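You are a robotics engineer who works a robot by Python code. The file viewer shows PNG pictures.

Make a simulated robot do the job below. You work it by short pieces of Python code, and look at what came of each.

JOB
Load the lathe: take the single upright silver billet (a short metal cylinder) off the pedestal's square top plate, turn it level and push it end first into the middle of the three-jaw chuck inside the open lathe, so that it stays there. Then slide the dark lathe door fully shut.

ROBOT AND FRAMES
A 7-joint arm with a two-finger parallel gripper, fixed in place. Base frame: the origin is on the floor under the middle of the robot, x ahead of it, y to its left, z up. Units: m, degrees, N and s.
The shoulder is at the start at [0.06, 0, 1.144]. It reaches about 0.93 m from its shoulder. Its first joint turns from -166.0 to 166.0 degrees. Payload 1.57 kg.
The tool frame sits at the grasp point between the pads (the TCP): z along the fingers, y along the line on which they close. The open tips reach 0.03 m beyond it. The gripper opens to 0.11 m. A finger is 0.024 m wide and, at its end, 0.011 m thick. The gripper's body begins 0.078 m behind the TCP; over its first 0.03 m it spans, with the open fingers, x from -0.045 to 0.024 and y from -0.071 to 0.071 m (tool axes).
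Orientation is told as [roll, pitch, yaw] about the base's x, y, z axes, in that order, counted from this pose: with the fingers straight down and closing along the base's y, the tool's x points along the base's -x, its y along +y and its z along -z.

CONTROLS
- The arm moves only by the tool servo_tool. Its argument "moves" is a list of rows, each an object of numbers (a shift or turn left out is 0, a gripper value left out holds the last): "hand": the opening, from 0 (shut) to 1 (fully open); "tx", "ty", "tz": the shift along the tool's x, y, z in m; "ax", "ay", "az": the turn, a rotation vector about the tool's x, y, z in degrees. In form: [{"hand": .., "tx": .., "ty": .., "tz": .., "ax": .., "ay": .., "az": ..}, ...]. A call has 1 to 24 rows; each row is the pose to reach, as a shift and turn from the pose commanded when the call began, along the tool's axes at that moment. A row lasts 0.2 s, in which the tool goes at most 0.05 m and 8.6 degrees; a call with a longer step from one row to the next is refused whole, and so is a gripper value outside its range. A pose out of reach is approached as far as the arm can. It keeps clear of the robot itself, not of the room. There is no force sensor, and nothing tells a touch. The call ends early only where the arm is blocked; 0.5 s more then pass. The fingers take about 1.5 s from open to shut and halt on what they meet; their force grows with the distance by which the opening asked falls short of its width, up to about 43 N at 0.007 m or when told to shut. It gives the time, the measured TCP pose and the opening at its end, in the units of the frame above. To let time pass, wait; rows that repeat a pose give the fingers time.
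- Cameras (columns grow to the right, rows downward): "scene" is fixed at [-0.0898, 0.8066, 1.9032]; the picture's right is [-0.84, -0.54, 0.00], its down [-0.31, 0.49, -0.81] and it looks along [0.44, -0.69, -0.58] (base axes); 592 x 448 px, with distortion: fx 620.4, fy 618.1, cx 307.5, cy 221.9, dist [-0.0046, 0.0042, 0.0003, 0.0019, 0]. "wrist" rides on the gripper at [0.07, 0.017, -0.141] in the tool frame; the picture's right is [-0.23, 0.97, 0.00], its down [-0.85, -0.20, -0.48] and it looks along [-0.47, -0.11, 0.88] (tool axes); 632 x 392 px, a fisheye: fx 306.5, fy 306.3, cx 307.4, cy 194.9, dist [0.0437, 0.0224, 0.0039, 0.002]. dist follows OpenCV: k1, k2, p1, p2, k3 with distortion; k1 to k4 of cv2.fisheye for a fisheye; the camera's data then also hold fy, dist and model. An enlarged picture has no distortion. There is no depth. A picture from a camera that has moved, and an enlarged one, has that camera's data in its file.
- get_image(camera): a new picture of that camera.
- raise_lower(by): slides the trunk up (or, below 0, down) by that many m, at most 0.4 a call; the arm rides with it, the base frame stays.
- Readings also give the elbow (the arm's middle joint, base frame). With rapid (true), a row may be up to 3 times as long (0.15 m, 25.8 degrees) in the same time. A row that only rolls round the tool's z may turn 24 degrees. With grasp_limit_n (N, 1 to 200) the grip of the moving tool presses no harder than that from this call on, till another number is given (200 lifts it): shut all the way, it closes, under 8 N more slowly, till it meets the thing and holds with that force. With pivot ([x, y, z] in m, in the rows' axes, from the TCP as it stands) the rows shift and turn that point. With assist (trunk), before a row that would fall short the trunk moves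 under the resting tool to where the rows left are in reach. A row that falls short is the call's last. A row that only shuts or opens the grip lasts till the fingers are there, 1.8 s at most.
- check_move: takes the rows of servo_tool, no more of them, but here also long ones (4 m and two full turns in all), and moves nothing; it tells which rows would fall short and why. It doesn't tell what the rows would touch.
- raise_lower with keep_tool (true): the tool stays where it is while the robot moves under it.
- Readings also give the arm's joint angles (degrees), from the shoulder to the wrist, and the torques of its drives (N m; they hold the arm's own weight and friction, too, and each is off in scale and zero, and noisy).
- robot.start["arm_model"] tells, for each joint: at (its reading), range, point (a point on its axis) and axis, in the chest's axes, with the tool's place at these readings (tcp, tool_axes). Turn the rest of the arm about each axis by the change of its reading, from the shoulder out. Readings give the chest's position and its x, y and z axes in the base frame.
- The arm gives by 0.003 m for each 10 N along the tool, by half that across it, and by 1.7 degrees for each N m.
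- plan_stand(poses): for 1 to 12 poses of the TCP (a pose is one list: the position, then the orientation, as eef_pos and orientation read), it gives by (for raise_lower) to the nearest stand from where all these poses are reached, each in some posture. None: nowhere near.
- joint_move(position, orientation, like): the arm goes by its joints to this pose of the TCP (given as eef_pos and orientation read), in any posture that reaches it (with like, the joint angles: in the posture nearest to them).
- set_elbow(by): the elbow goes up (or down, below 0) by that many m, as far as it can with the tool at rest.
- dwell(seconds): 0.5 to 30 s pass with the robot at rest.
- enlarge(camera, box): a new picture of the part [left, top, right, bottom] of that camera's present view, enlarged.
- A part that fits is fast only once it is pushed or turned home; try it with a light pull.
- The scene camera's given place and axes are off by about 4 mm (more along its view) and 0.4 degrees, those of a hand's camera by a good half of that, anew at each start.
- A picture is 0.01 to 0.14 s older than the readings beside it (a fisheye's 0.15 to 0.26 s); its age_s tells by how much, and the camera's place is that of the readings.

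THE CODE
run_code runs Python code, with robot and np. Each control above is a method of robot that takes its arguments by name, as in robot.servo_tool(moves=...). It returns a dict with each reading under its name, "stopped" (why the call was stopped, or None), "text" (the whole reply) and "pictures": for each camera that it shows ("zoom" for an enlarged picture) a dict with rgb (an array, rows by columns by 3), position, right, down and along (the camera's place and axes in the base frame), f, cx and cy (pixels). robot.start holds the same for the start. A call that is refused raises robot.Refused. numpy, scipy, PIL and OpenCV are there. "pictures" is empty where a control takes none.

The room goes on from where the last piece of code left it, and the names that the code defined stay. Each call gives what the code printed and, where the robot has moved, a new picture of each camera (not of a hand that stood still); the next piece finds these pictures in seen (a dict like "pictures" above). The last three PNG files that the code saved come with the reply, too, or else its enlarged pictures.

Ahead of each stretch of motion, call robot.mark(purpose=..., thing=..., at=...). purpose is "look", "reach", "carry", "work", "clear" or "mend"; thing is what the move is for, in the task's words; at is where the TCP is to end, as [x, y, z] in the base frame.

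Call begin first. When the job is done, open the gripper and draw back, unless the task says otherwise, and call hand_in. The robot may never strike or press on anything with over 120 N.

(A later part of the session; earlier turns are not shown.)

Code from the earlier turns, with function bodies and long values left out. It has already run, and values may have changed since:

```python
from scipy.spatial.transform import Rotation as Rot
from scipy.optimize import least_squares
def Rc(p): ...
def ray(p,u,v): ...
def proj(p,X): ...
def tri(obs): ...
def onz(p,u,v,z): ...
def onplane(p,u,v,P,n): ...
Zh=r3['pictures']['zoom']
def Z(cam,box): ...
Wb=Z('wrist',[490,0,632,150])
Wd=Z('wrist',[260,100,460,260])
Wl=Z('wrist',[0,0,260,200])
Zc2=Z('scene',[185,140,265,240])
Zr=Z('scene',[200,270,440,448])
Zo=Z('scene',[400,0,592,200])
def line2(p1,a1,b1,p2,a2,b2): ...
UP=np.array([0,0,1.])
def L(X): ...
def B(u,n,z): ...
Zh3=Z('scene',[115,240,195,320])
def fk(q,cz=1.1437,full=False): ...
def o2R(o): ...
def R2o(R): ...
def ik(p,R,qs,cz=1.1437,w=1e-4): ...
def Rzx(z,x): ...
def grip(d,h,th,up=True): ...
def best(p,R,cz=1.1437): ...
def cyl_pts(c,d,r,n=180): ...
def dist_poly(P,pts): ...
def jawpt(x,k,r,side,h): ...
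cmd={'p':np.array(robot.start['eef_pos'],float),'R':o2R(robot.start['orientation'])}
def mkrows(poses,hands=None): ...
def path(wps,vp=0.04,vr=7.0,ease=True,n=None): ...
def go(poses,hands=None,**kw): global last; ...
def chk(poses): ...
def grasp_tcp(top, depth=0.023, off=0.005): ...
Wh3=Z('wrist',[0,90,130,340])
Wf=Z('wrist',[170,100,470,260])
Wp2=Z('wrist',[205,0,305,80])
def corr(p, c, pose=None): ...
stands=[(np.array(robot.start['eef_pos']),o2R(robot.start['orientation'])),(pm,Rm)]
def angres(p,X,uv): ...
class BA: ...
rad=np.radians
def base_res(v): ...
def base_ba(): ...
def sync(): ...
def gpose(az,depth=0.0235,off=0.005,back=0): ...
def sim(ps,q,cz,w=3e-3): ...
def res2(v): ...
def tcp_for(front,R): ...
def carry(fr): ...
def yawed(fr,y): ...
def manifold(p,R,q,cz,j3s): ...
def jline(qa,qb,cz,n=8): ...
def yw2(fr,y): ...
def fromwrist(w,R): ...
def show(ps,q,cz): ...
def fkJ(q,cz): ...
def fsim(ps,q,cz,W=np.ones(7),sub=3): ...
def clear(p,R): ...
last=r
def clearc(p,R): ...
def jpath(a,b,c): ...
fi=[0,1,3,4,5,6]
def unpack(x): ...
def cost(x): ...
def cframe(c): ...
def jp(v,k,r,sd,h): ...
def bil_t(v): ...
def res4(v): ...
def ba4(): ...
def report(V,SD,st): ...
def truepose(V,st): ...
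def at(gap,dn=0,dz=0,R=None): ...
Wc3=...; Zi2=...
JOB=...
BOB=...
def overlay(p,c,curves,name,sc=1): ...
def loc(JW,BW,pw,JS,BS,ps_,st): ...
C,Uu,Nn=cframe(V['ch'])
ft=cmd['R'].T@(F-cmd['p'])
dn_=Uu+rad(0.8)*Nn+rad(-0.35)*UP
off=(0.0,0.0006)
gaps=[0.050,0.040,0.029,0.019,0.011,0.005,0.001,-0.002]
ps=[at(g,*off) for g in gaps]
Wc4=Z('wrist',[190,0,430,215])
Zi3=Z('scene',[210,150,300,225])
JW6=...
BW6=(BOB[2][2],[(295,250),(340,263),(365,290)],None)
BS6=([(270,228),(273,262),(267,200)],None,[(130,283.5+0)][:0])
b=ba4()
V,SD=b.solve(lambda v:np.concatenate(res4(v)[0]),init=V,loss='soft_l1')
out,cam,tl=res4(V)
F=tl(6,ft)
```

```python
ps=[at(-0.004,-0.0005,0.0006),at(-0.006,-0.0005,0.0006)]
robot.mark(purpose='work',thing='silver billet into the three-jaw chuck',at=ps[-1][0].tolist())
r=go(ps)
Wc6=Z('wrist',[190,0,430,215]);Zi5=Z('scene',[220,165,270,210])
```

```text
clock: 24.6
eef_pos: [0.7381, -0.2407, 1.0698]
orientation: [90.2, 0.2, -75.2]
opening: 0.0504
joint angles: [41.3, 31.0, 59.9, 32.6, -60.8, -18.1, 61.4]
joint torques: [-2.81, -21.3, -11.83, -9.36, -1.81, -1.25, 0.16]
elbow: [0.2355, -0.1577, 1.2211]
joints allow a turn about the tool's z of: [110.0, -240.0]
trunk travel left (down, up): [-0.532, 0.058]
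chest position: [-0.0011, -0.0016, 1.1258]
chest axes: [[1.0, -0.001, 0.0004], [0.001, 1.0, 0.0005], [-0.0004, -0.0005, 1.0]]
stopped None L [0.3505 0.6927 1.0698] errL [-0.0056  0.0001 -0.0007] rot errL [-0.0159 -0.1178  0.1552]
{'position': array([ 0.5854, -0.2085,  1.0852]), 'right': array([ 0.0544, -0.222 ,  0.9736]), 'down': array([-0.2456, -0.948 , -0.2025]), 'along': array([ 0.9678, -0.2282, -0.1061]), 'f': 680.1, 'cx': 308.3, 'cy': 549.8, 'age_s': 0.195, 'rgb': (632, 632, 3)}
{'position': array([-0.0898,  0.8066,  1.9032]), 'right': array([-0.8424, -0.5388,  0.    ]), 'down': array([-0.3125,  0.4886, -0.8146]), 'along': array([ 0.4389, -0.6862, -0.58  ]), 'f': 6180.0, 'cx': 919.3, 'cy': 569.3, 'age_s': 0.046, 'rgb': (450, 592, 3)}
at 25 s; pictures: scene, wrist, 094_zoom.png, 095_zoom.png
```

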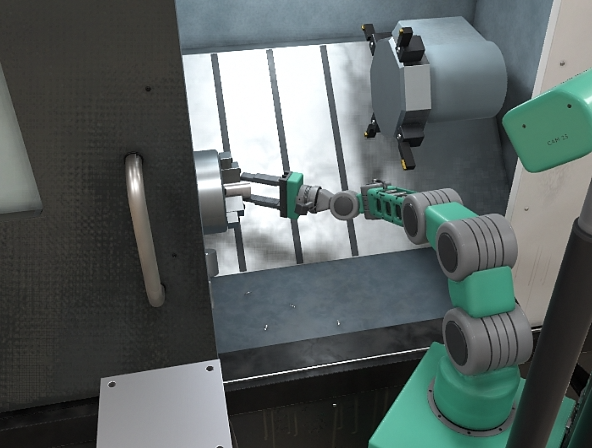

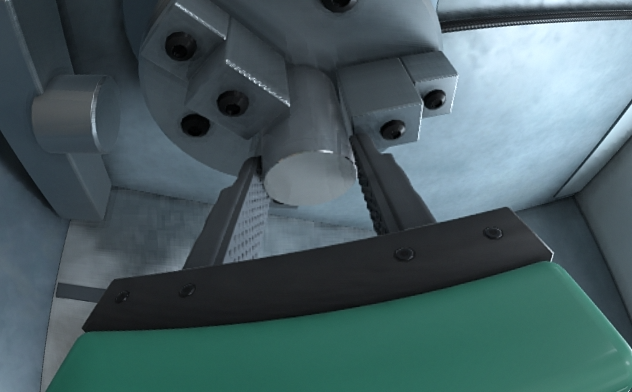

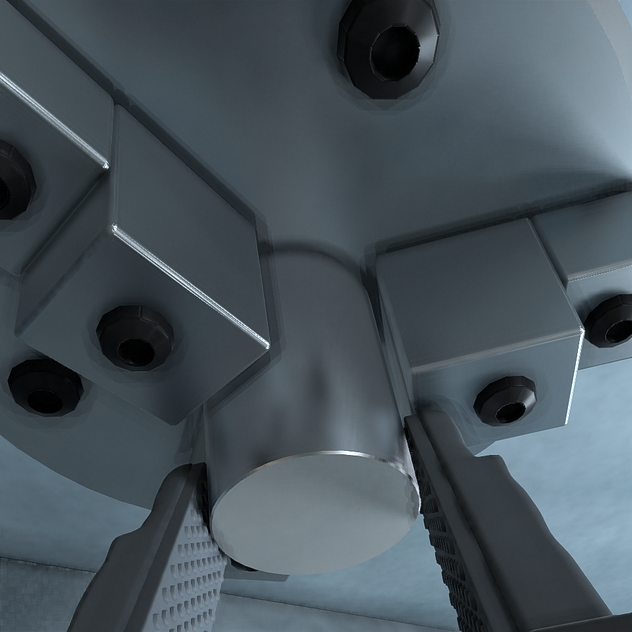

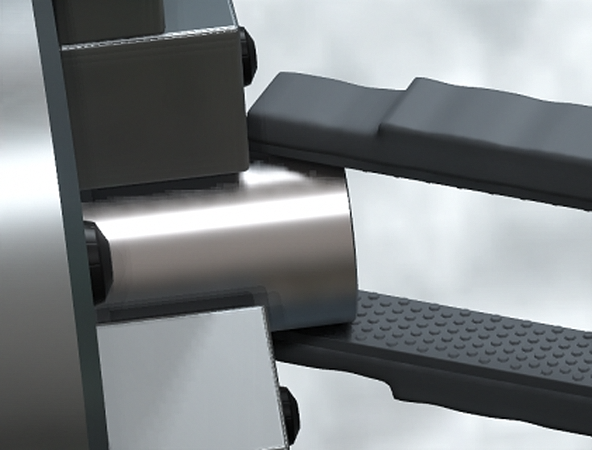

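```python
ps=[at(-0.001,-0.0005,0.0006),at(0.0035,-0.0005,0.0006)]
robot.mark(purpose='work',thing='silver billet, light pull to try its seat',at=ps[-1][0].tolist())
r=go(ps)
Wc7=Z('wrist',[190,0,430,215]);Zi6=Z('scene',[220,165,270,210])
```

```text
clock: 25.6
eef_pos: [0.7368, -0.2421, 1.069]
orientation: [90.2, 0.2, -75.1]
opening: 0.0504
joint angles: [41.9, 31.0, 60.0, 32.7, -61.4, -18.0, 61.0]
joint torques: [0.65, -23.2, -11.53, -9.03, -1.54, -1.76, 0.1]
elbow: [0.2357, -0.1592, 1.2205]
joints allow a turn about the tool's z of: [120.0, -240.0]
trunk travel left (down, up): [-0.532, 0.058]
chest position: [-0.0001, 0.0004, 1.1249]
chest axes: [[1.0, 0.0007, -0.0003], [-0.0007, 1.0, 0.0001], [0.0003, -0.0001, 1.0]]
stopped None L [0.3486 0.6928 1.069 ] errL [ 0.002   0.0001 -0.0015] rot errL [-0.016  -0.1178  0.2552]
{'position': array([ 0.5812, -0.2105,  1.0843]), 'right': array([ 0.0532, -0.2259,  0.9727]), 'down': array([-0.2432, -0.9476, -0.2068]), 'along': array([ 0.9685, -0.2256, -0.1053]), 'f': 680.1, 'cx': 308.3, 'cy': 549.8, 'age_s': 0.193, 'rgb': (632, 632, 3)}
{'position': array([-0.0898,  0.8066,  1.9032]), 'right': array([-0.8424, -0.5388,  0.    ]), 'down': array([-0.3125,  0.4886, -0.8146]), 'along': array([ 0.4389, -0.6862, -0.58  ]), 'f': 6180.0, 'cx': 919.3, 'cy': 569.3, 'age_s': 0.044, 'rgb': (450, 592, 3)}
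at 26 s; pictures: scene, wrist, 098_zoom.png, 099_zoom.png
```

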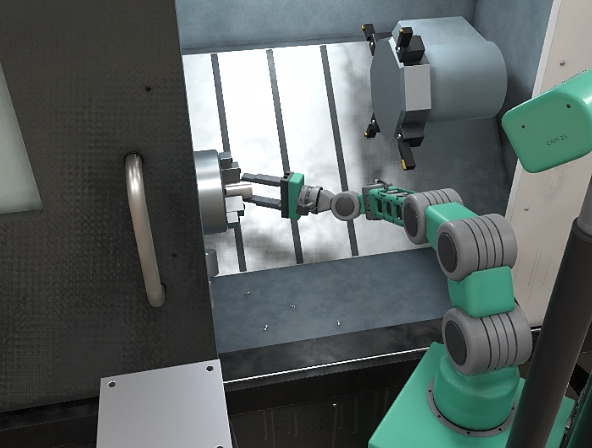

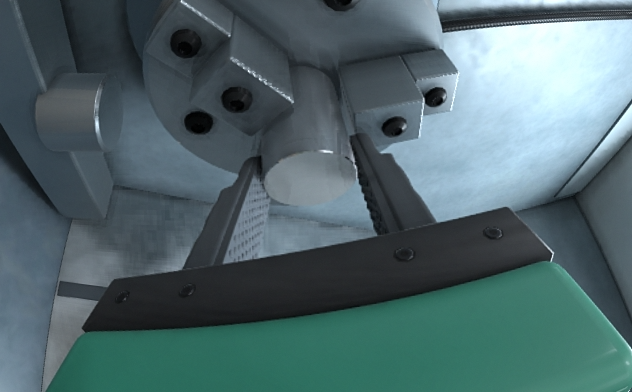

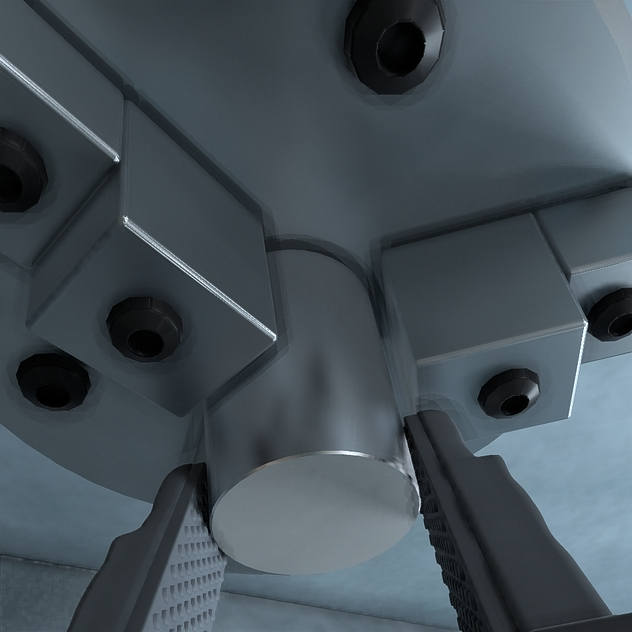

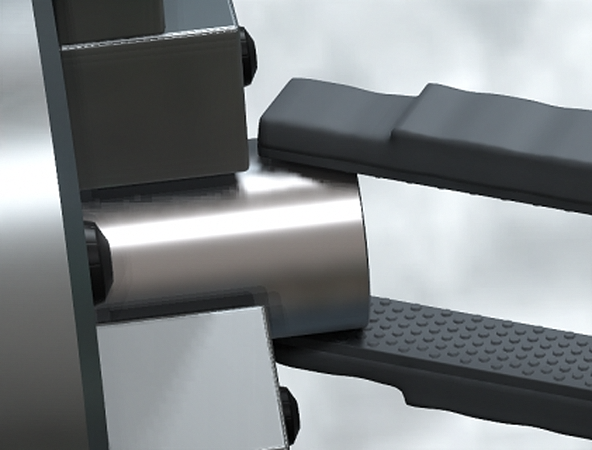

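```python
off=(-0.0005,0.0017)
ps=[at(g,*off) for g in [0.001,-0.004,-0.009,-0.014,-0.017]]
robot.mark(purpose='work',thing='silver billet into the three-jaw chuck',at=at(0,*off)[0].tolist())
r=go(ps)
Wc8=Z('wrist',[190,0,430,215]);Zi7=Z('scene',[220,165,270,210])
```

```text
clock: 26.8
eef_pos: [0.7392, -0.2401, 1.0698]
orientation: [90.2, 0.3, -75.5]
opening: 0.0504
joint angles: [40.8, 30.8, 59.8, 33.0, -60.4, -18.3, 61.4]
joint torques: [-10.46, -23.75, -13.35, -10.98, -4.35, -0.92, 0.07]
elbow: [0.2393, -0.1569, 1.2207]
joints allow a turn about the tool's z of: [110.0, -240.0]
trunk travel left (down, up): [-0.532, 0.058]
chest position: [-0.0022, -0.002, 1.1258]
chest axes: [[1.0, -0.0039, 0.0017], [0.0039, 1.0, 0.002], [-0.0017, -0.002, 1.0]]
stopped None L [0.3517 0.6931 1.0698] errL [-0.0154  0.0004 -0.0018] rot errL [ 0.0705 -0.0671 -0.1447]
{'position': array([ 0.5848, -0.2075,  1.0853]), 'right': array([ 0.0555, -0.2264,  0.9725]), 'down': array([-0.248 , -0.9466, -0.2062]), 'along': array([ 0.9671, -0.2297, -0.1087]), 'f': 680.1, 'cx': 308.3, 'cy': 549.8, 'age_s': 0.19, 'rgb': (632, 632, 3)}
{'position': array([-0.0898,  0.8066,  1.9032]), 'right': array([-0.8424, -0.5388,  0.    ]), 'down': array([-0.3125,  0.4886, -0.8146]), 'along': array([ 0.4389, -0.6862, -0.58  ]), 'f': 6180.0, 'cx': 919.3, 'cy': 569.3, 'age_s': 0.041, 'rgb': (450, 592, 3)}
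at 27 s; pictures: scene, wrist, 102_zoom.png, 103_zoom.png
```

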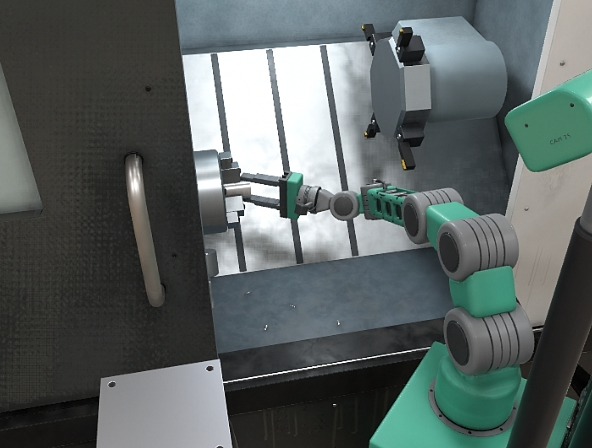

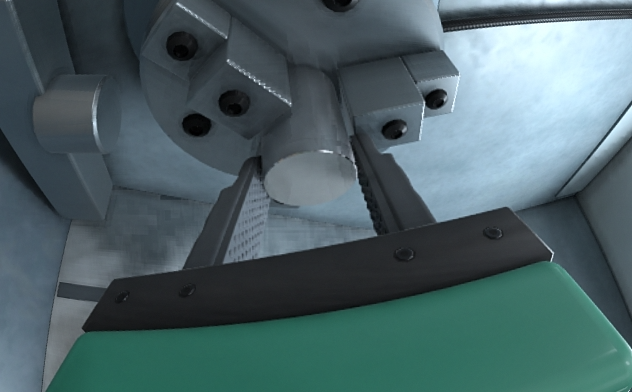

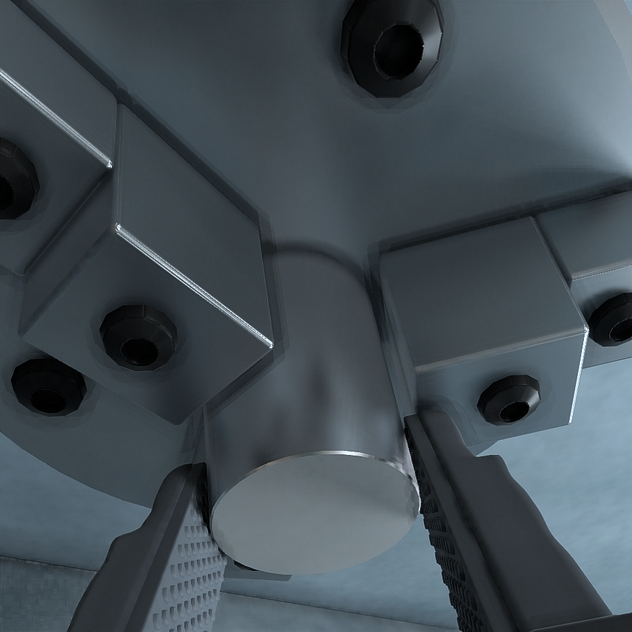

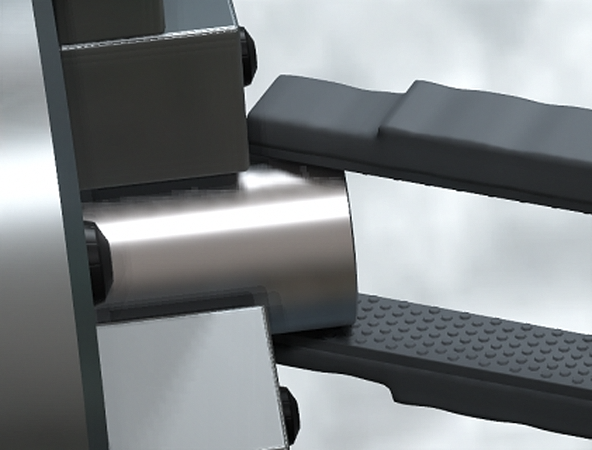

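```python
ps=[at(g,*off) for g in [-0.009,-0.002,0.003]]
robot.mark(purpose='work',thing='silver billet, light pull to try its seat',at=ps[-1][0].tolist())
r=go(ps)
Wc9=Z('wrist',[190,0,430,215]);Zi8=Z('scene',[220,165,270,210])
```

```text
clock: 28.0
eef_pos: [0.7368, -0.2434, 1.0692]
orientation: [90.3, 0.2, -75.3]
opening: 0.0504
joint angles: [42.0, 31.4, 59.4, 32.8, -61.4, -18.0, 61.1]
joint torques: [0.63, -23.65, -11.97, -9.7, -1.51, -1.75, 0.1]
elbow: [0.2335, -0.1563, 1.223]
joints allow a turn about the tool's z of: [120.0, -240.0]
trunk travel left (down, up): [-0.532, 0.058]
chest position: [-0.0005, -0.0, 1.1259]
chest axes: [[1.0, 0.0021, -0.0002], [-0.0021, 1.0, 0.0002], [0.0002, -0.0002, 1.0]]
stopped None L [0.3477 0.6937 1.0692] errL [ 0.0006  0.001  -0.0024] rot errL [-0.0664 -0.0316  0.0548]
{'position': array([ 0.5819, -0.2123,  1.0845]), 'right': array([ 0.0532, -0.224 ,  0.9732]), 'down': array([-0.2455, -0.9476, -0.2047]), 'along': array([ 0.968 , -0.228 , -0.1054]), 'f': 680.1, 'cx': 308.3, 'cy': 549.8, 'age_s': 0.187, 'rgb': (632, 632, 3)}
{'position': array([-0.0898,  0.8066,  1.9032]), 'right': array([-0.8424, -0.5388,  0.    ]), 'down': array([-0.3125,  0.4886, -0.8146]), 'along': array([ 0.4389, -0.6862, -0.58  ]), 'f': 6180.0, 'cx': 919.3, 'cy': 569.3, 'age_s': 0.038, 'rgb': (450, 592, 3)}
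at 28 s; pictures: scene, wrist, 106_zoom.png, 107_zoom.png
```

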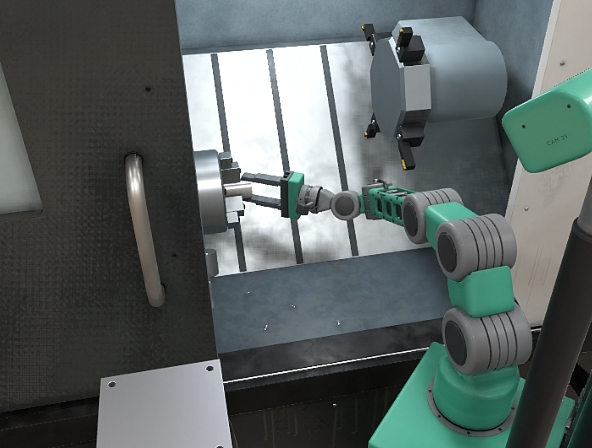

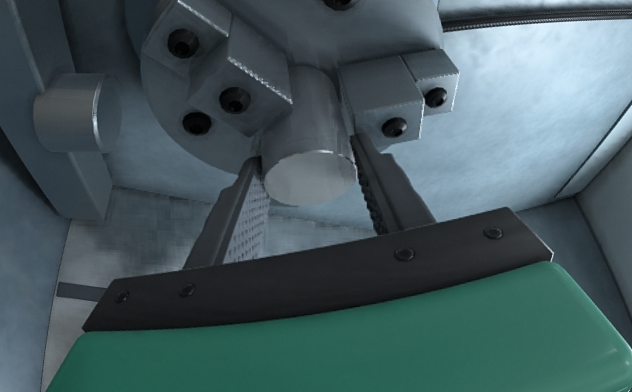

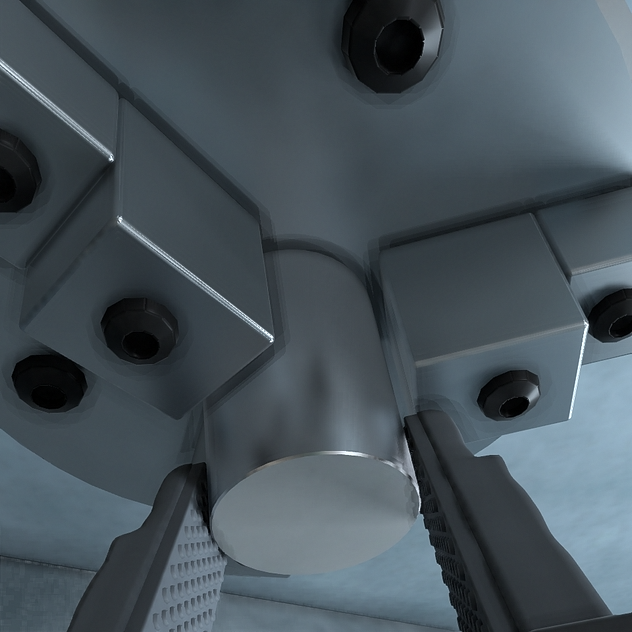

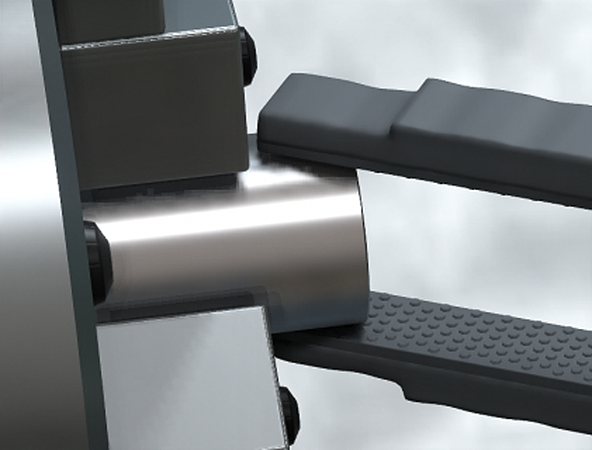

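```python
JW9=[(0,'m',1,1,(119,218)),(0,'i',1,1,(272,340)),(0,'i',-1,1,(179,418)),(0,'m',-1,1,(20,323)),(0,'m',1,2,(112,159)),(1,'i',-1,0,(381,249)),(1,'i',-1,1,(415,363)),(1,'m',-1,1,(586,322)),(1,'m',1,1,(570,418)),(1,'m',-1,0,(533,212))]
JS9=[(1,'m',-1,1,(238,27)),(1,'i',-1,1,(249,168)),(0,'i',1,1,(266,306)),(0,'m',1,1,(288,447))]
BS9=([(366,240),(369,295),(360,190)],None,[(300,330),(350,325)])
vl=loc(JW9,BW6,Wc9,JS9,BS9,Zi8,6)
```

```text
c [-0.0012 -0.0015  0.0019  0.0013 -0.0036 -0.0042] front-chuck [-0.002  -0.0004 -0.001 ] dir [ 0.1339 -0.4364] [0.6456 0.5195] [0.0293 0.0696 0.0994 0.0163 0.0442 0.0256] [0.07   0.0252] 4.9890839412569035 28.9222315989039
at 28 s; pictures: none, as the robot has not moved
```

```python
o2=(-0.0002,0.0017-0.0063)
ps=[at(0.002,-0.0003,-0.002),at(0.0,*o2),at(-0.0035,*o2),at(-0.0006,*o2),at(-0.0006,*o2)]
robot.mark(purpose='work',thing='silver billet into the three-jaw chuck',at=ps[-1][0].tolist())
r=go(ps,[None]*4+[0.62])
Zi9=Z('scene',[220,165,270,210])
```

```text
clock: 30.4
eef_pos: [0.7396, -0.2418, 1.0631]
orientation: [90.6, 0.3, -75.2]
opening: 0.0682
joint angles: [41.5, 31.8, 59.5, 32.2, -61.2, -18.3, 61.3]
joint torques: [0.87, -20.09, -10.44, -7.89, -0.92, -0.88, 0.03]
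elbow: [0.2381, -0.1588, 1.2104]
joints allow a turn about the tool's z of: [120.0, -240.0]
trunk travel left (down, up): [-0.532, 0.058]
chest position: [-0.001, 0.0004, 1.1198]
chest axes: [[1.0, 0.0, 0.0], [0.0, 1.0, -0.0001], [0.0, 0.0001, 1.0]]
stopped None L [0.3508 0.6946 1.0631] errL [ 0.0001  0.0016 -0.0022] rot errL [-0.1319  0.2778  0.1533]
{'position': array([-0.0898,  0.8066,  1.9032]), 'right': array([-0.8424, -0.5388,  0.    ]), 'down': array([-0.3125,  0.4886, -0.8146]), 'along': array([ 0.4389, -0.6862, -0.58  ]), 'f': 6180.0, 'cx': 919.3, 'cy': 569.3, 'age_s': 0.05, 'rgb': (450, 592, 3)}
at 30 s; pictures: scene, wrist, 110_zoom.png
```

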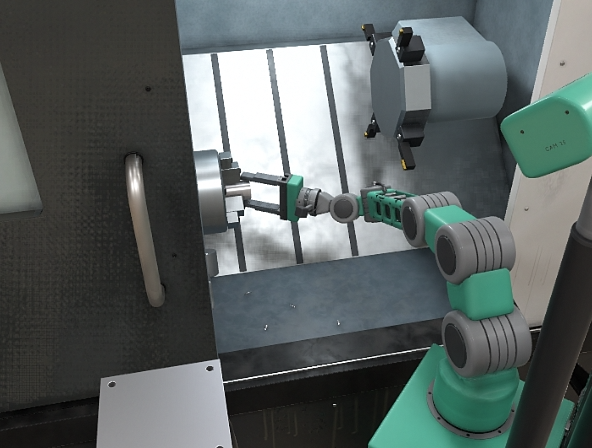

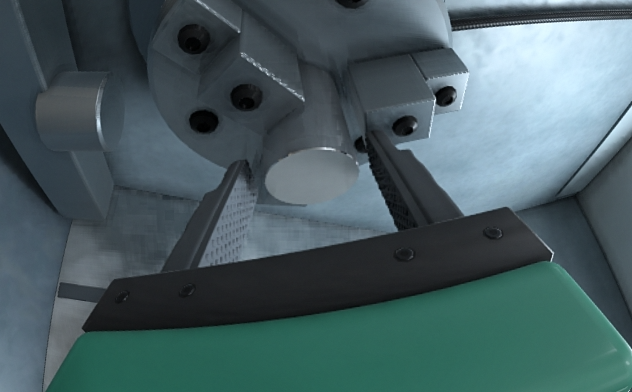

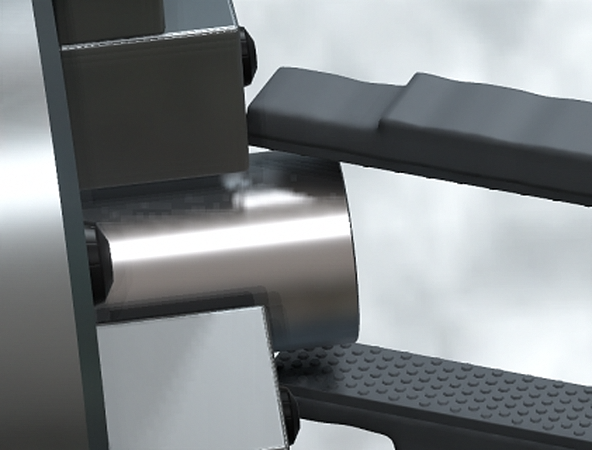

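```python
out,cam,tl=res4(V)
ang=0.5*(V['ch'][4]+rad(45.1));U=np.array([np.cos(ang),np.sin(ang),0]);N=np.array([np.sin(ang),-np.cos(ang),0])
print('rail',[L(a) for a in line2(cam('S',Zr),(58,284),(556,199),cam(0,Wl),(158,141),(630,420))[2:]])
print('door edge',[L(a) for a in line2(cam('S',Zc2),(143,0),(197,450),cam(0,Wd),(194,272),(224,510))[2:]])
print('door edge in',[L(a) for a in line2(cam('S',Zc2),(148,0),(202,450),cam(0,Wd),(177,297),(194,516))[2:]])
print('right edge',[L(a) for a in line2(cam('S',Zo),(450,0),(412,175),cam(0,Wl),(363,272),(0,251))[2:]])
print('right edge in',[L(a) for a in line2(cam('S',Zo),(443,0),(403,180),cam(0,Wl),(362,289),(0,282))[2:]])
print('mounts',L(tri([(cam(1,Wh3),352,113),(cam('S',Zh),296,354)])[0]),L(tri([(cam(1,Wh3),55,572),(cam('S',Zh),238,63)])[0]))
# bar: two silhouettes in each view
def f(x):
    P=B(x[0],x[1],1.17);o=[]
    for c,pts in [(cam('S',Zh3),[(191,0),(283,0),(232,220),(325,220)]),(cam(1,Wh3),[(365,160),(418,175),(300,288),(352,318),(250,385),(308,415)])]:
        for uv in pts:
            nn=np.cross(ray(c,*uv),UP);nn/=np.linalg.norm(nn);o.append(abs((P-c['position'])@nn)-x[2])
    return o
s=least_squares(f,[0.605,0.36,0.015]);print('bar',s.x,s.fun)
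HB=s.x
for uv in [(55,572),(130,550),(190,510),(240,458),(275,402),(400,125),(375,112)]: print(uv,L(onplane(cam(1,Wh3),*uv,B(HB[0],0,0),U)))
```

```text
rail [array([0.4845, 0.4038, 0.7026]), array([-0.0409,  0.404 ,  0.7038]), array([-0.4986,  0.4042,  0.7049]), array([0.2688, 0.4039, 0.7031])]
door edge [array([0.4943, 0.4216, 1.3622]), array([0.4935, 0.4198, 1.1306]), array([0.4921, 0.4166, 0.7227]), array([0.4934, 0.4195, 1.0942])]
door edge in [array([0.4918, 0.4494, 1.3478]), array([0.4907, 0.4471, 1.1103]), array([0.4891, 0.4435, 0.735 ]), array([0.4906, 0.4467, 1.0725])]
right edge [array([-0.1995,  0.4198,  1.5789]), array([-0.2011,  0.4193,  1.4268]), array([-0.2088,  0.4168,  0.709 ]), array([-0.2043,  0.4182,  1.1294])]
right edge in [array([-0.2116,  0.4477,  1.5707]), array([-0.2125,  0.448 ,  1.4098]), array([-0.2162,  0.4493,  0.69  ]), array([-0.2139,  0.4485,  1.1236])]
mounts [0.5942 0.4014 1.0316] [0.6018 0.4266 1.334 ]
bar [0.6018 0.3413 0.0141] [ 0.0007  0.0003  0.0011  0.0016  0.0012 -0.0012 -0.001  -0.0006 -0.0021
 -0.0001]
(55, 572) [0.6018 0.4267 1.334 ]
(130, 550) [0.6018 0.3858 1.3299]
(190, 510) [0.6018 0.3612 1.3159]
(240, 458) [0.6018 0.3463 1.2939]
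(275, 402) [0.6018 0.3419 1.2658]
(400, 125) [0.6018 0.3577 1.049 ]
(375, 112) [0.6018 0.3914 1.023 ]
at 30 s; pictures: none, as the robot has not moved
```

```python
HU,HN=0.602,0.346
body=np.array([[x,y,z] for x in (-0.045,0.024) for y in (-0.073,0,0.073) for z in (-0.078,-0.13)])
def margins(qq,cz,uh,F=None):
    p,R,J,P=F if F is not None else fkJ(qq,cz)
    M=np.array([U,N,UP]);Bp=(p+body@R.T)@M.T
    S=np.array([p+R@[0.07,0.017,-0.141],p-0.17*R[:,2],P[5],P[4]])@M.T;rs=np.array([0.028,0.05,0.062,0.062])
    def wall(X): # distance to door leaf / right panel (solid behind n=0.42)
        du=np.minimum(np.maximum(uh-0.108-X[:,0],0),np.maximum(X[:,0]+0.2,0));return np.hypot(du,np.maximum(0.42-X[:,1],0))-np.maximum(X[:,1]-0.42,0)*(du==0)
    m_wall=min(wall(Bp).min(),(wall(S)-rs).min())
    zz=np.linspace(1.02,1.33,16);nn=HN+0.075-np.sqrt(np.maximum(0.075**2-np.maximum(np.abs(zz-1.175)-0.08,0)**2,0))
    bar=np.c_[np.full(16,uh),nn,zz]@M;bt=(bar-p)@R
    dd=np.maximum(np.abs(bt-[-0.0105,0,-0.125])-[0.0345,0.073,0.047],0);m_bar=np.linalg.norm(dd,axis=1).min()-0.015
    col=min(P[2][0]+0.058,P[3][0]+0.058) # housings' centres against the column (stop seen near x=-0.052)
    mast=min(np.hypot(P[i][0]+0.06,P[i][1]-0.2) for i in (2,3))-0.125
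    slf=min(np.linalg.norm(X-P[i])-r_-0.065 for X,r_ in zip(S[:3]@M,rs) for i in (1,2,3))
    return np.array([m_wall,m_bar,col,mast,slf])
def door_opt(j3,czs,zg,x0,K=9,verbose=False):
    uh=np.linspace(HU,HU-0.71,K)
    def un(x):
        Q=np.zeros((K,7));Q[:,2]=j3;Q[:,fi]=x[:-2].reshape(K,6);return Q,x[-2],x[-1]
    def c(x):
        Q,cz_,z_=un(x);F=[fkJ(a,cz_) for a in Q];o=[]
        Rs=Rot.from_matrix([f[1] for f in F]);dR=(Rs[1:]*Rs[:-1].inv()).as_rotvec()
        for a,f,u_ in zip(Q,F,uh):
            o+=[30*(f[0]+0.008*f[1][:,2]-B(u_,HN,z_)),[8*f[1][2,1]],20*np.maximum(np.array([0.02,0.012,0.02,0.01,0.02])-margins(a,cz_,u_,f),0),
                0.05*np.maximum([abs(a[4])-76,a[5]-76,a[3]-140,8-a[3],abs(a[6])-160],0)]
        o+=[(dR*[1,1,0.4]).ravel()*0.5,np.diff(dR,axis=0).ravel()*0.5,0.002*np.diff(Q,axis=0).ravel(),[30*max(cz_-1.17,0),30*max(z_-1.26,0),30*max(1.09-z_,0),0.3*(cz_-1.12)]]
        return np.concatenate(o)
    s=least_squares(c,np.r_[x0,czs,zg],max_nfev=40,x_scale=np.r_[np.full(K*6,10.),0.03,0.03]);Q,cz_,z_=un(s.x)
    print('J3',j3,'cost',round(s.cost,4),'cz',round(cz_,3),'zg',round(z_,3))
    if verbose:
        for a,u_ in zip(Q,uh):
            p,R,_,_=fkJ(a,cz_);z=L(R[:,2]);print('  ',round(u_,2),a.round(0),'pitch %.0f yaw %.0f ytilt %.0f'%(np.degrees(np.arcsin(-z[2])),np.degrees(np.arctan2(z[0],z[1])),np.degrees(R[2,1])),margins(a,cz_,u_).round(3))
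    return Q,cz_,z_
import time
def seed(j3,cz_,zg,ph,ys):
    X=[];qq=np.array([-5,0,j3,60,0,30,0.])
    for u_,y in zip(np.linspace(HU,HU-0.71,9),np.linspace(ys[0],ys[1],9)):
        R=hand(ph,y);qq=fsim([(B(u_,HN,zg),R)]*3,qq,cz_,W=np.array([1,1,1e-3,1,1,1,1]))[-1][0];X.append(qq[fi])
    return np.ravel(X)
def hand(ph,y):
    h=np.cos(rad(y))*N+np.sin(rad(y))*U;return grip(-UP,h,ph,False)
t0=time.time();SOL={}
for j3,cz_,zg,ph,ys in [(20,1.15,1.12,45,(50,0)),(60,1.15,1.12,45,(50,0)),(20,1.15,1.12,45,(0,-60)),(60,0.95,1.2,20,(50,20))]:
    SOL[(j3,cz_,ys)]=door_opt(j3,cz_,zg,seed(j3,cz_,zg,ph,ys),verbose=True);print(time.time()-t0)
```

```text
J3 20 cost 0.2604 cz 1.172 zg 1.081
   0.6 [-33.  17.  20.  90.  34.  12.  26.] pitch 40 yaw 32 ytilt 0 [0.066 0.022 0.156 0.111 0.234]
   0.51 [-31.   4.  20. 107.  33.  10.  29.] pitch 42 yaw 29 ytilt -0 [0.068 0.019 0.128 0.109 0.235]
   0.42 [-27.  -9.  20. 121.  31.  10.  29.] pitch 45 yaw 26 ytilt -0 [0.068 0.016 0.097 0.108 0.219]
   0.34 [-18. -23.  20. 132.  25.  15.  25.] pitch 49 yaw 24 ytilt -0 [0.065 0.01  0.061 0.103 0.164]
   0.25 [  1. -37.  20. 140.  12.  23.  11.] pitch 55 yaw 25 ytilt -0 [0.055 0.002 0.016 0.075 0.125]
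   0.16 [ 38. -41.  20. 141. -16.  34. -17.] pitch 62 yaw 36 ytilt -0 [ 0.033 -0.007  0.019 -0.001  0.099]
   0.07 [ 83. -35.  20. 142. -47.  36. -48.] pitch 53 yaw 45 ytilt 0 [0.035 0.005 0.107 0.028 0.105]
   -0.02 [105. -26.  20. 140. -55.  36. -57.] pitch 48 yaw 36 ytilt -0 [0.051 0.011 0.13  0.067 0.122]
   -0.11 [116. -18.  20. 134. -56.  32. -58.] pitch 46 yaw 23 ytilt 0 [0.071 0.014 0.121 0.086 0.149]
5.345154762268066
J3 60 cost 0.5311 cz 1.171 zg 1.088
   0.6 [-42.  26.  60.  19.  70.  34.  17.] pitch 38 yaw 6 ytilt 0 [0.107 0.026 0.169 0.106 0.202]
   0.51 [-41.  14.  60.  38.  76.  37.  28.] pitch 39 yaw -7 ytilt 0 [0.103 0.024 0.147 0.105 0.196]
   0.42 [-39.   1.  60.  58.  76.  40.  38.] pitch 40 yaw -17 ytilt 0 [0.087 0.022 0.121 0.108 0.196]
   0.34 [-36. -18.  60.  82.  69.  40.  46.] pitch 43 yaw -19 ytilt 0 [0.08  0.017 0.08  0.116 0.204]
   0.25 [-27. -49.  60. 109.  52.  36.  38.] pitch 50 yaw -8 ytilt -0 [0.088 0.008 0.013 0.11  0.162]
   0.16 [ 32. -66.  60. 113. -11.  53.  -8.] pitch 69 yaw 32 ytilt 0 [ 0.023 -0.015 -0.003 -0.001  0.118]
   0.07 [ 88. -59.  60. 117. -62.  45. -42.] pitch 51 yaw 51 ytilt 0 [0.031 0.007 0.113 0.008 0.117]
   -0.02 [105. -38.  60. 104. -72.  49. -54.] pitch 47 yaw 54 ytilt -0 [0.03  0.012 0.119 0.055 0.171]
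   -0.11 [113. -24.  60.  89. -76.  52. -54.] pitch 47 yaw 51 ytilt -0 [0.034 0.011 0.095 0.078 0.195]
15.51347804069519
J3 20 cost 0.0093 cz 1.12 zg 1.097
   0.6 [-41.  28.  20.  64.  63.  29.  25.] pitch 37 yaw 9 ytilt 0 [0.104 0.027 0.173 0.107 0.21 ]
   0.51 [-41.  18.  20.  80.  67.  30.  33.] pitch 37 yaw -0 ytilt -0 [0.115 0.027 0.155 0.105 0.205]
   0.42 [-40.  10.  20.  94.  71.  33.  40.] pitch 37 yaw -9 ytilt -0 [0.102 0.026 0.138 0.105 0.202]
   0.34 [-39.   1.  20. 106.  73.  36.  46.] pitch 38 yaw -19 ytilt -0 [0.089 0.026 0.12  0.108 0.199]
   0.25 [-35.  -8.  20. 117.  75.  39.  51.] pitch 38 yaw -28 ytilt -0 [0.076 0.025 0.101 0.11  0.197]
   0.16 [-29. -17.  20. 127.  76.  40.  53.] pitch 38 yaw -36 ytilt -0 [0.063 0.025 0.079 0.108 0.174]
   0.07 [-20. -25.  20. 135.  76.  40.  52.] pitch 38 yaw -45 ytilt -0 [0.051 0.026 0.056 0.104 0.14 ]
   -0.02 [ -4. -31.  20. 139.  73.  35.  48.] pitch 37 yaw -54 ytilt -0 [0.04  0.027 0.038 0.085 0.119]
   -0.11 [ 17. -33.  20. 140.  66.  28.  43.] pitch 36 yaw -62 ytilt -0 [0.03  0.028 0.038 0.054 0.118]
22.271565675735474
J3 60 cost 0.0431 cz 0.708 zg 1.26
   0.6 [-13. -11.  60.   8.  -8.  11.   5.] pitch -22 yaw 66 ytilt 0 [0.037 0.057 0.09  0.101 0.244]
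   0.51 [ -3. -28.  60.  21. -17.  22.  10.] pitch -13 yaw 64 ytilt 0 [0.043 0.064 0.046 0.085 0.242]
   0.42 [ 10. -36.  60.  23. -29.  34.  20.] pitch -5 yaw 59 ytilt 0 [0.054 0.069 0.027 0.061 0.237]
   0.34 [ 27. -41.  60.  18. -45.  44.  34.] pitch 0 yaw 49 ytilt 0 [0.075 0.071 0.027 0.032 0.227]
   0.25 [ 47. -42.  60.   8. -62.  48.  53.] pitch 3 yaw 34 ytilt -0 [0.102 0.071 0.047 0.009 0.211]
   0.16 [ 82. -48.  60.   8. -76.  35.  66.] pitch 1 yaw 16 ytilt -0 [0.136 0.071 0.101 0.008 0.195]
   0.07 [ 88. -57.  60.  20. -65.  46.  57.] pitch 0 yaw -4 ytilt 0 [0.154 0.071 0.114 0.01  0.208]
   -0.02 [ 97. -57.  60.  23. -58.  50.  50.] pitch 1 yaw -19 ytilt -0 [0.13  0.071 0.129 0.029 0.215]
   -0.11 [106. -52.  60.  21. -54.  50.  45.] pitch 2 yaw -30 ytilt -0 [0.111 0.071 0.136 0.049 0.219]
34.974064111709595
at 30 s; pictures: none, as the robot has not moved
```

```python
Qd,czd,zgd=SOL[(20,1.15,(0,-60))];x0=Qd[:,fi].ravel();prev=20
for j3 in [35,50,65]:
    X=x0.reshape(9,6).copy();X[:,1]-=0.5*(j3-prev);X[:,2]-=0.6*(j3-prev)
    Qn,c_,z_=door_opt(j3,czd,zgd,X.ravel(),verbose=True);SOL[j3]=(Qn,c_,z_);x0=Qn[:,fi].ravel();prev=j3
```

```text
J3 35 cost 0.0094 cz 1.16 zg 1.09
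   0.6 [-43.  26.  35.  59.  64.  20.  31.] pitch 30 yaw 10 ytilt 0 [0.113 0.038 0.168 0.104 0.209]
   0.51 [-43.  17.  35.  75.  69.  22.  40.] pitch 30 yaw 1 ytilt -0 [0.125 0.037 0.151 0.103 0.203]
   0.42 [-43.   9.  35.  89.  73.  26.  48.] pitch 30 yaw -9 ytilt -0 [0.114 0.037 0.136 0.104 0.2  ]
   0.34 [-42.   1.  35. 101.  75.  30.  55.] pitch 30 yaw -18 ytilt -0 [0.101 0.037 0.12  0.108 0.197]
   0.25 [-39.  -7.  35. 113.  76.  33.  61.] pitch 30 yaw -27 ytilt -0 [0.088 0.037 0.104 0.112 0.196]
   0.16 [-34. -15.  35. 124.  76.  35.  65.] pitch 30 yaw -35 ytilt -0 [0.074 0.038 0.085 0.111 0.151]
   0.07 [-25. -22.  35. 133.  76.  35.  66.] pitch 29 yaw -44 ytilt -0 [0.061 0.038 0.065 0.109 0.111]
   -0.02 [-10. -28.  35. 139.  74.  29.  65.] pitch 29 yaw -53 ytilt -0 [0.049 0.039 0.046 0.093 0.083]
   -0.11 [ 11. -30.  35. 140.  69.  19.  60.] pitch 28 yaw -61 ytilt -0 [0.037 0.041 0.042 0.065 0.079]
J3 50 cost 0.01 cz 1.17 zg 1.09
   0.6 [-42.  18.  50.  50.  61.  20.  29.] pitch 31 yaw 13 ytilt 0 [0.107 0.036 0.154 0.104 0.212]
   0.51 [-43.   8.  50.  66.  67.  22.  38.] pitch 31 yaw 3 ytilt -0 [0.12  0.036 0.135 0.105 0.206]
   0.42 [-43.  -0.  50.  81.  71.  26.  46.] pitch 32 yaw -6 ytilt -0 [0.115 0.035 0.118 0.108 0.202]
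   0.34 [-41.  -9.  50.  93.  74.  30.  53.] pitch 32 yaw -16 ytilt -0 [0.102 0.035 0.1   0.114 0.199]
   0.25 [-38. -17.  50. 105.  75.  33.  58.] pitch 32 yaw -25 ytilt -0 [0.088 0.035 0.082 0.11  0.192]
   0.16 [-33. -25.  50. 116.  76.  36.  62.] pitch 31 yaw -34 ytilt -0 [0.074 0.036 0.062 0.109 0.146]
   0.07 [-24. -33.  50. 125.  76.  35.  62.] pitch 31 yaw -43 ytilt -0 [0.061 0.036 0.039 0.108 0.107]
   -0.02 [-10. -39.  50. 131.  74.  30.  61.] pitch 30 yaw -53 ytilt -0 [0.048 0.038 0.021 0.093 0.082]
   -0.11 [ 11. -40.  50. 132.  70.  21.  57.] pitch 28 yaw -62 ytilt -0 [0.036 0.04  0.02  0.057 0.08 ]
J3 65 cost 0.0256 cz 1.171 zg 1.089
   0.6 [-39.  13.  65.  28.  58.  36.  19.] pitch 43 yaw 13 ytilt 0 [0.088 0.017 0.147 0.106 0.216]
   0.51 [-39.   3.  65.  45.  64.  38.  29.] pitch 44 yaw 0 ytilt -0 [0.104 0.016 0.123 0.107 0.209]
   0.42 [-37.  -7.  65.  59.  69.  41.  37.] pitch 45 yaw -13 ytilt -0 [0.086 0.014 0.103 0.111 0.203]
   0.34 [-34. -16.  65.  72.  73.  45.  44.] pitch 46 yaw -26 ytilt -0 [0.068 0.013 0.082 0.115 0.199]
   0.25 [-29. -25.  65.  83.  75.  48.  49.] pitch 46 yaw -38 ytilt 0 [0.051 0.013 0.06  0.116 0.197]
   0.16 [-22. -34.  65.  94.  76.  50.  53.] pitch 46 yaw -49 ytilt 0 [0.037 0.013 0.038 0.111 0.194]
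   0.07 [-11. -40.  65. 101.  77.  48.  53.] pitch 44 yaw -60 ytilt 0 [0.026 0.016 0.02  0.096 0.164]
   -0.02 [  1. -40.  65. 107.  77.  42.  54.] pitch 38 yaw -70 ytilt -0 [0.019 0.026 0.017 0.075 0.148]
   -0.11 [ 14. -41.  65. 112.  75.  31.  55.] pitch 31 yaw -74 ytilt 0 [0.018 0.037 0.019 0.051 0.128]
at 30 s; pictures: none, as the robot has not moved
```

```python
print('plate',[L(V[n]) for n in ['c1','c2','h3']])
print('blue',L(tri([(cam(0,Wb),124,558),(cam(1,Wp2),38,95)])[0]),'cyl',L(tri([(cam(0,Wb),146,585),(cam(1,Wf),56,58)])[0]))
def ped(X):
    d1=np.linalg.norm(np.maximum(np.abs(X-[0.585,-0.04,0.6])-[0.092,0.092,0.571],0),axis=1)
    d2=np.linalg.norm(np.maximum(np.abs(X-[0.585,0.05,0.5])-[0.09,0.08,0.5],0),axis=1);return np.minimum(d1,d2)
m_old=margins
def margins(qq,cz,uh,F=None):
    F=F if F is not None else fkJ(qq,cz);p,R,J,P=F;M=np.array([U,N,UP])
    S=np.array([p+R@[0.07,0.017,-0.141],p-0.17*R[:,2],P[5],P[4],0.7*P[4]+0.3*P[3],p+R@[-0.01,0.04,-0.11],p+R@[-0.01,-0.04,-0.11],p+R@[0,0.03,0.01],p+R@[0,-0.03,0.01]])@M.T
    return np.r_[m_old(qq,cz,uh,F),(ped(S)-[0.028,0.05,0.07,0.07,0.05,0.05,0.05,0.03,0.03]).min()]
MG=np.array([0.02,0.012,0.02,0.01,0.02,0.035])
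def door_opt(j3,czs,zg,x0,K=9,verbose=True,czfix=None):
    uh=np.linspace(HU,HU-0.71,K);j3=np.broadcast_to(j3,(K,))
    def un(x):
        Q=np.zeros((K,7));Q[:,2]=j3;Q[:,fi]=x[:-2].reshape(K,6);return Q,x[-2],x[-1]
    def c(x):
        Q,cz_,z_=un(x);F=[fkJ(a,cz_) for a in Q];o=[]
        Rs=Rot.from_matrix([f[1] for f in F]);dR=(Rs[1:]*Rs[:-1].inv()).as_rotvec()
        for a,f,u_ in zip(Q,F,uh):
            o+=[30*(f[0]+0.008*f[1][:,2]-B(u_,HN,z_)),[8*f[1][2,1]],20*np.maximum(MG-margins(a,cz_,u_,f),0),
                0.05*np.maximum([abs(a[4])-74,a[5]-76,a[3]-138,8-a[3],abs(a[6])-160],0)]
        o+=[(dR*[1.5,1.5,0.4]).ravel()*0.5,np.diff(dR,axis=0).ravel()*0.5,0.002*np.diff(Q,axis=0).ravel(),[30*max(cz_-1.17,0),30*max(z_-1.26,0),30*max(1.10-z_,0),0.3*(cz_-1.12) if czfix is None else 30*(cz_-czfix)]]
        return np.concatenate(o)
    s=least_squares(c,np.r_[x0,czs,zg],max_nfev=30,x_scale=np.r_[np.full(K*6,10.),0.03,0.03]);Q,cz_,z_=un(s.x)
    print('J3',j3[[0,-1]],'cost',round(s.cost,4),'cz',round(cz_,3),'zg',round(z_,3))
    for a,u_ in zip(Q,uh):
        p,R,_,_=fkJ(a,cz_);z=L(R[:,2]);print('  ',round(u_,2),a.round(0),'pitch %.0f yaw %.0f'%(np.degrees(np.arcsin(-z[2])),np.degrees(np.arctan2(z[0],z[1]))),margins(a,cz_,u_).round(3))
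    return Q,cz_,z_
SA=door_opt(20,1.12,1.1,Qd[:,fi].ravel(),czfix=1.12)
SB=door_opt(45,1.17,1.1,SOL[50][0][:,fi].ravel())
SC=door_opt(45,1.12,1.1,SOL[50][0][:,fi].ravel(),czfix=1.12)
```

```text
plate [array([0.4947, 0.0489, 1.1689]), array([0.6741, 0.0492, 1.1689]), array([ 0.5119, -0.1123,  1.1689])]
blue [0.5134 0.0772 1.0491] cyl [0.539  0.0947 1.1006]
J3 [20 20] cost 0.0096 cz 1.12 zg 1.1
   0.6 [-40.  27.  20.  63.  61.  32.  23.] pitch 40 yaw 10 [0.098 0.022 0.172 0.108 0.212 0.038]
   0.51 [-40.  17.  20.  80.  65.  33.  32.] pitch 40 yaw 1 [0.11  0.022 0.152 0.106 0.208 0.04 ]
   0.42 [-39.   8.  20.  93.  68.  35.  39.] pitch 40 yaw -9 [0.099 0.021 0.134 0.106 0.205 0.055]
   0.34 [-37.  -1.  20. 106.  71.  38.  45.] pitch 41 yaw -18 [0.086 0.021 0.115 0.109 0.202 0.088]
   0.25 [-34. -10.  20. 117.  73.  40.  49.] pitch 41 yaw -27 [0.073 0.021 0.095 0.109 0.2   0.132]
   0.16 [-28. -19.  20. 126.  74.  42.  50.] pitch 41 yaw -36 [0.061 0.021 0.072 0.108 0.176 0.181]
   0.07 [-18. -28.  20. 134.  74.  41.  48.] pitch 41 yaw -44 [0.049 0.021 0.049 0.102 0.143 0.233]
   -0.02 [ -1. -34.  20. 138.  71.  37.  44.] pitch 40 yaw -53 [0.038 0.022 0.03  0.08  0.126 0.289]
   -0.11 [ 21. -35.  20. 138.  62.  30.  39.] pitch 40 yaw -62 [0.027 0.022 0.029 0.044 0.128 0.353]
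J3 [45 45] cost 0.0103 cz 1.17 zg 1.1
   0.6 [-40.  18.  45.  51.  58.  28.  26.] pitch 38 yaw 12 [0.097 0.025 0.155 0.106 0.215 0.035]
   0.51 [-41.   8.  45.  67.  63.  29.  35.] pitch 38 yaw 2 [0.111 0.025 0.135 0.106 0.21  0.035]
   0.42 [-40.  -0.  45.  81.  68.  32.  43.] pitch 38 yaw -8 [0.103 0.025 0.117 0.109 0.205 0.048]
   0.34 [-38.  -9.  45.  94.  71.  35.  50.] pitch 38 yaw -18 [0.09  0.026 0.099 0.113 0.202 0.078]
   0.25 [-35. -17.  45. 105.  73.  38.  55.] pitch 37 yaw -28 [0.076 0.026 0.08  0.112 0.199 0.118]
   0.16 [-29. -25.  45. 115.  74.  40.  58.] pitch 37 yaw -38 [0.062 0.027 0.06  0.11  0.165 0.165]
   0.07 [-19. -33.  45. 123.  74.  39.  58.] pitch 37 yaw -47 [0.049 0.027 0.037 0.106 0.128 0.216]
   -0.02 [ -4. -39.  45. 129.  72.  35.  55.] pitch 36 yaw -57 [0.037 0.028 0.02  0.083 0.106 0.271]
   -0.11 [ 17. -41.  45. 129.  66.  27.  50.] pitch 35 yaw -65 [0.027 0.029 0.02  0.047 0.105 0.337]
J3 [45 45] cost 0.0312 cz 1.122 zg 1.099
   0.6 [-37.  13.  45.  47.  54.  38.  17.] pitch 45 yaw 17 [0.081 0.014 0.145 0.107 0.219 0.06 ]
   0.51 [-37.   1.  45.  65.  59.  38.  25.] pitch 46 yaw 6 [0.094 0.014 0.12  0.108 0.214 0.063]
   0.42 [-36.  -9.  45.  79.  63.  39.  32.] pitch 46 yaw -4 [0.096 0.013 0.098 0.112 0.21  0.083]
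   0.34 [-34. -19.  45.  91.  67.  42.  37.] pitch 47 yaw -15 [0.081 0.012 0.076 0.111 0.206 0.114]
   0.25 [-30. -28.  45. 101.  71.  45.  41.] pitch 47 yaw -26 [0.066 0.012 0.055 0.109 0.201 0.153]
   0.16 [-23. -36.  45. 108.  74.  48.  42.] pitch 48 yaw -38 [0.049 0.011 0.034 0.106 0.187 0.196]
   0.07 [-11. -40.  45. 112.  75.  49.  41.] pitch 48 yaw -51 [0.031 0.01  0.018 0.095 0.167 0.245]
   -0.02 [  5. -41.  45. 114.  75.  46.  41.] pitch 46 yaw -65 [0.019 0.013 0.016 0.067 0.163 0.297]
   -0.11 [ 22. -43.  45. 117.  70.  38.  38.] pitch 42 yaw -71 [0.017 0.019 0.019 0.037 0.158 0.355]
at 30 s; pictures: none, as the robot has not moved
```

```python
p0=cmd['p'].copy();R0_=cmd['R'].copy()
ps=[(p0-U*a-N*b_,R0_) for a,b_ in [(0.008,0),(0.024,0.001),(0.042,0.008),(0.054,0.025),(0.058,0.04)]]
robot.mark(purpose='clear',thing='silver billet',at=ps[-1][0].tolist())
r=go(ps)
Zi10=Z('scene',[210,150,300,225]);Wc10=Z('wrist',[170,0,400,200])
r=robot.set_elbow(by=0.07);print(r['text']);last=r
```

```text
clock: 31.8
eef_pos: [0.6714, -0.2554, 1.0645]
orientation: [90.6, 0.3, -75.3]
opening: 0.0682
joint angles: [48.6, 20.7, 67.4, 40.8, -69.0, -16.8, 54.3]
joint torques: [0.63, -17.82, -10.26, -7.74, -1.35, -0.77, 0.03]
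elbow: [0.2003, -0.1618, 1.2345]
joints allow a turn about the tool's z of: [120.0, -230.0]
trunk travel left (down, up): [-0.527, 0.063]
chest position: [-0.001, 0.0003, 1.1203]
chest axes: [[1.0, 0.0, -0.0001], [0.0, 1.0, 0.0], [0.0001, 0.0, 1.0]]
stopped None L [0.2929 0.6559 1.0645] errL [ 0.0003  0.0029 -0.0008] rot errL [-0.1322  0.2777  0.0533]
{'position': array([-0.0898,  0.8066,  1.9032]), 'right': array([-0.8424, -0.5388,  0.    ]), 'down': array([-0.3125,  0.4886, -0.8146]), 'along': array([ 0.4389, -0.6862, -0.58  ]), 'f': 3708.0, 'cx': 610.2, 'cy': 431.6, 'age_s': 0.046, 'rgb': (450, 592, 3)}
{'position': array([ 0.5156, -0.2238,  1.079 ]), 'right': array([ 0.05  , -0.226 ,  0.9729]), 'down': array([-0.2453, -0.947 , -0.2073]), 'along': array([ 0.9682, -0.2283, -0.1027]), 'f': 708.7, 'cx': 382.6, 'cy': 581.1, 'age_s': 0.196, 'rgb': (632, 632, 3)}
clock: 33.3
eef_pos: [0.6719, -0.2558, 1.065]
orientation: [90.6, 0.3, -75.2]
opening: 0.0682
joint angles: [48.7, 29.2, 61.4, 43.5, -70.7, -18.5, 49.0]
joint torques: [0.58, -18.84, -9.43, -6.89, -1.4, -0.78, 0.0]
elbow: [0.2115, -0.1759, 1.2583]
trunk travel left (down, up): [-0.527, 0.063]
chest position: [0.0, 0.0008, 1.1596]
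chest axes: [[1.0, 0.0, 0.0], [0.0, 1.0, 0.0], [0.0, 0.0, 1.0]]
at 33 s; pictures: scene, wrist, 113_zoom.png, 114_zoom.png
```

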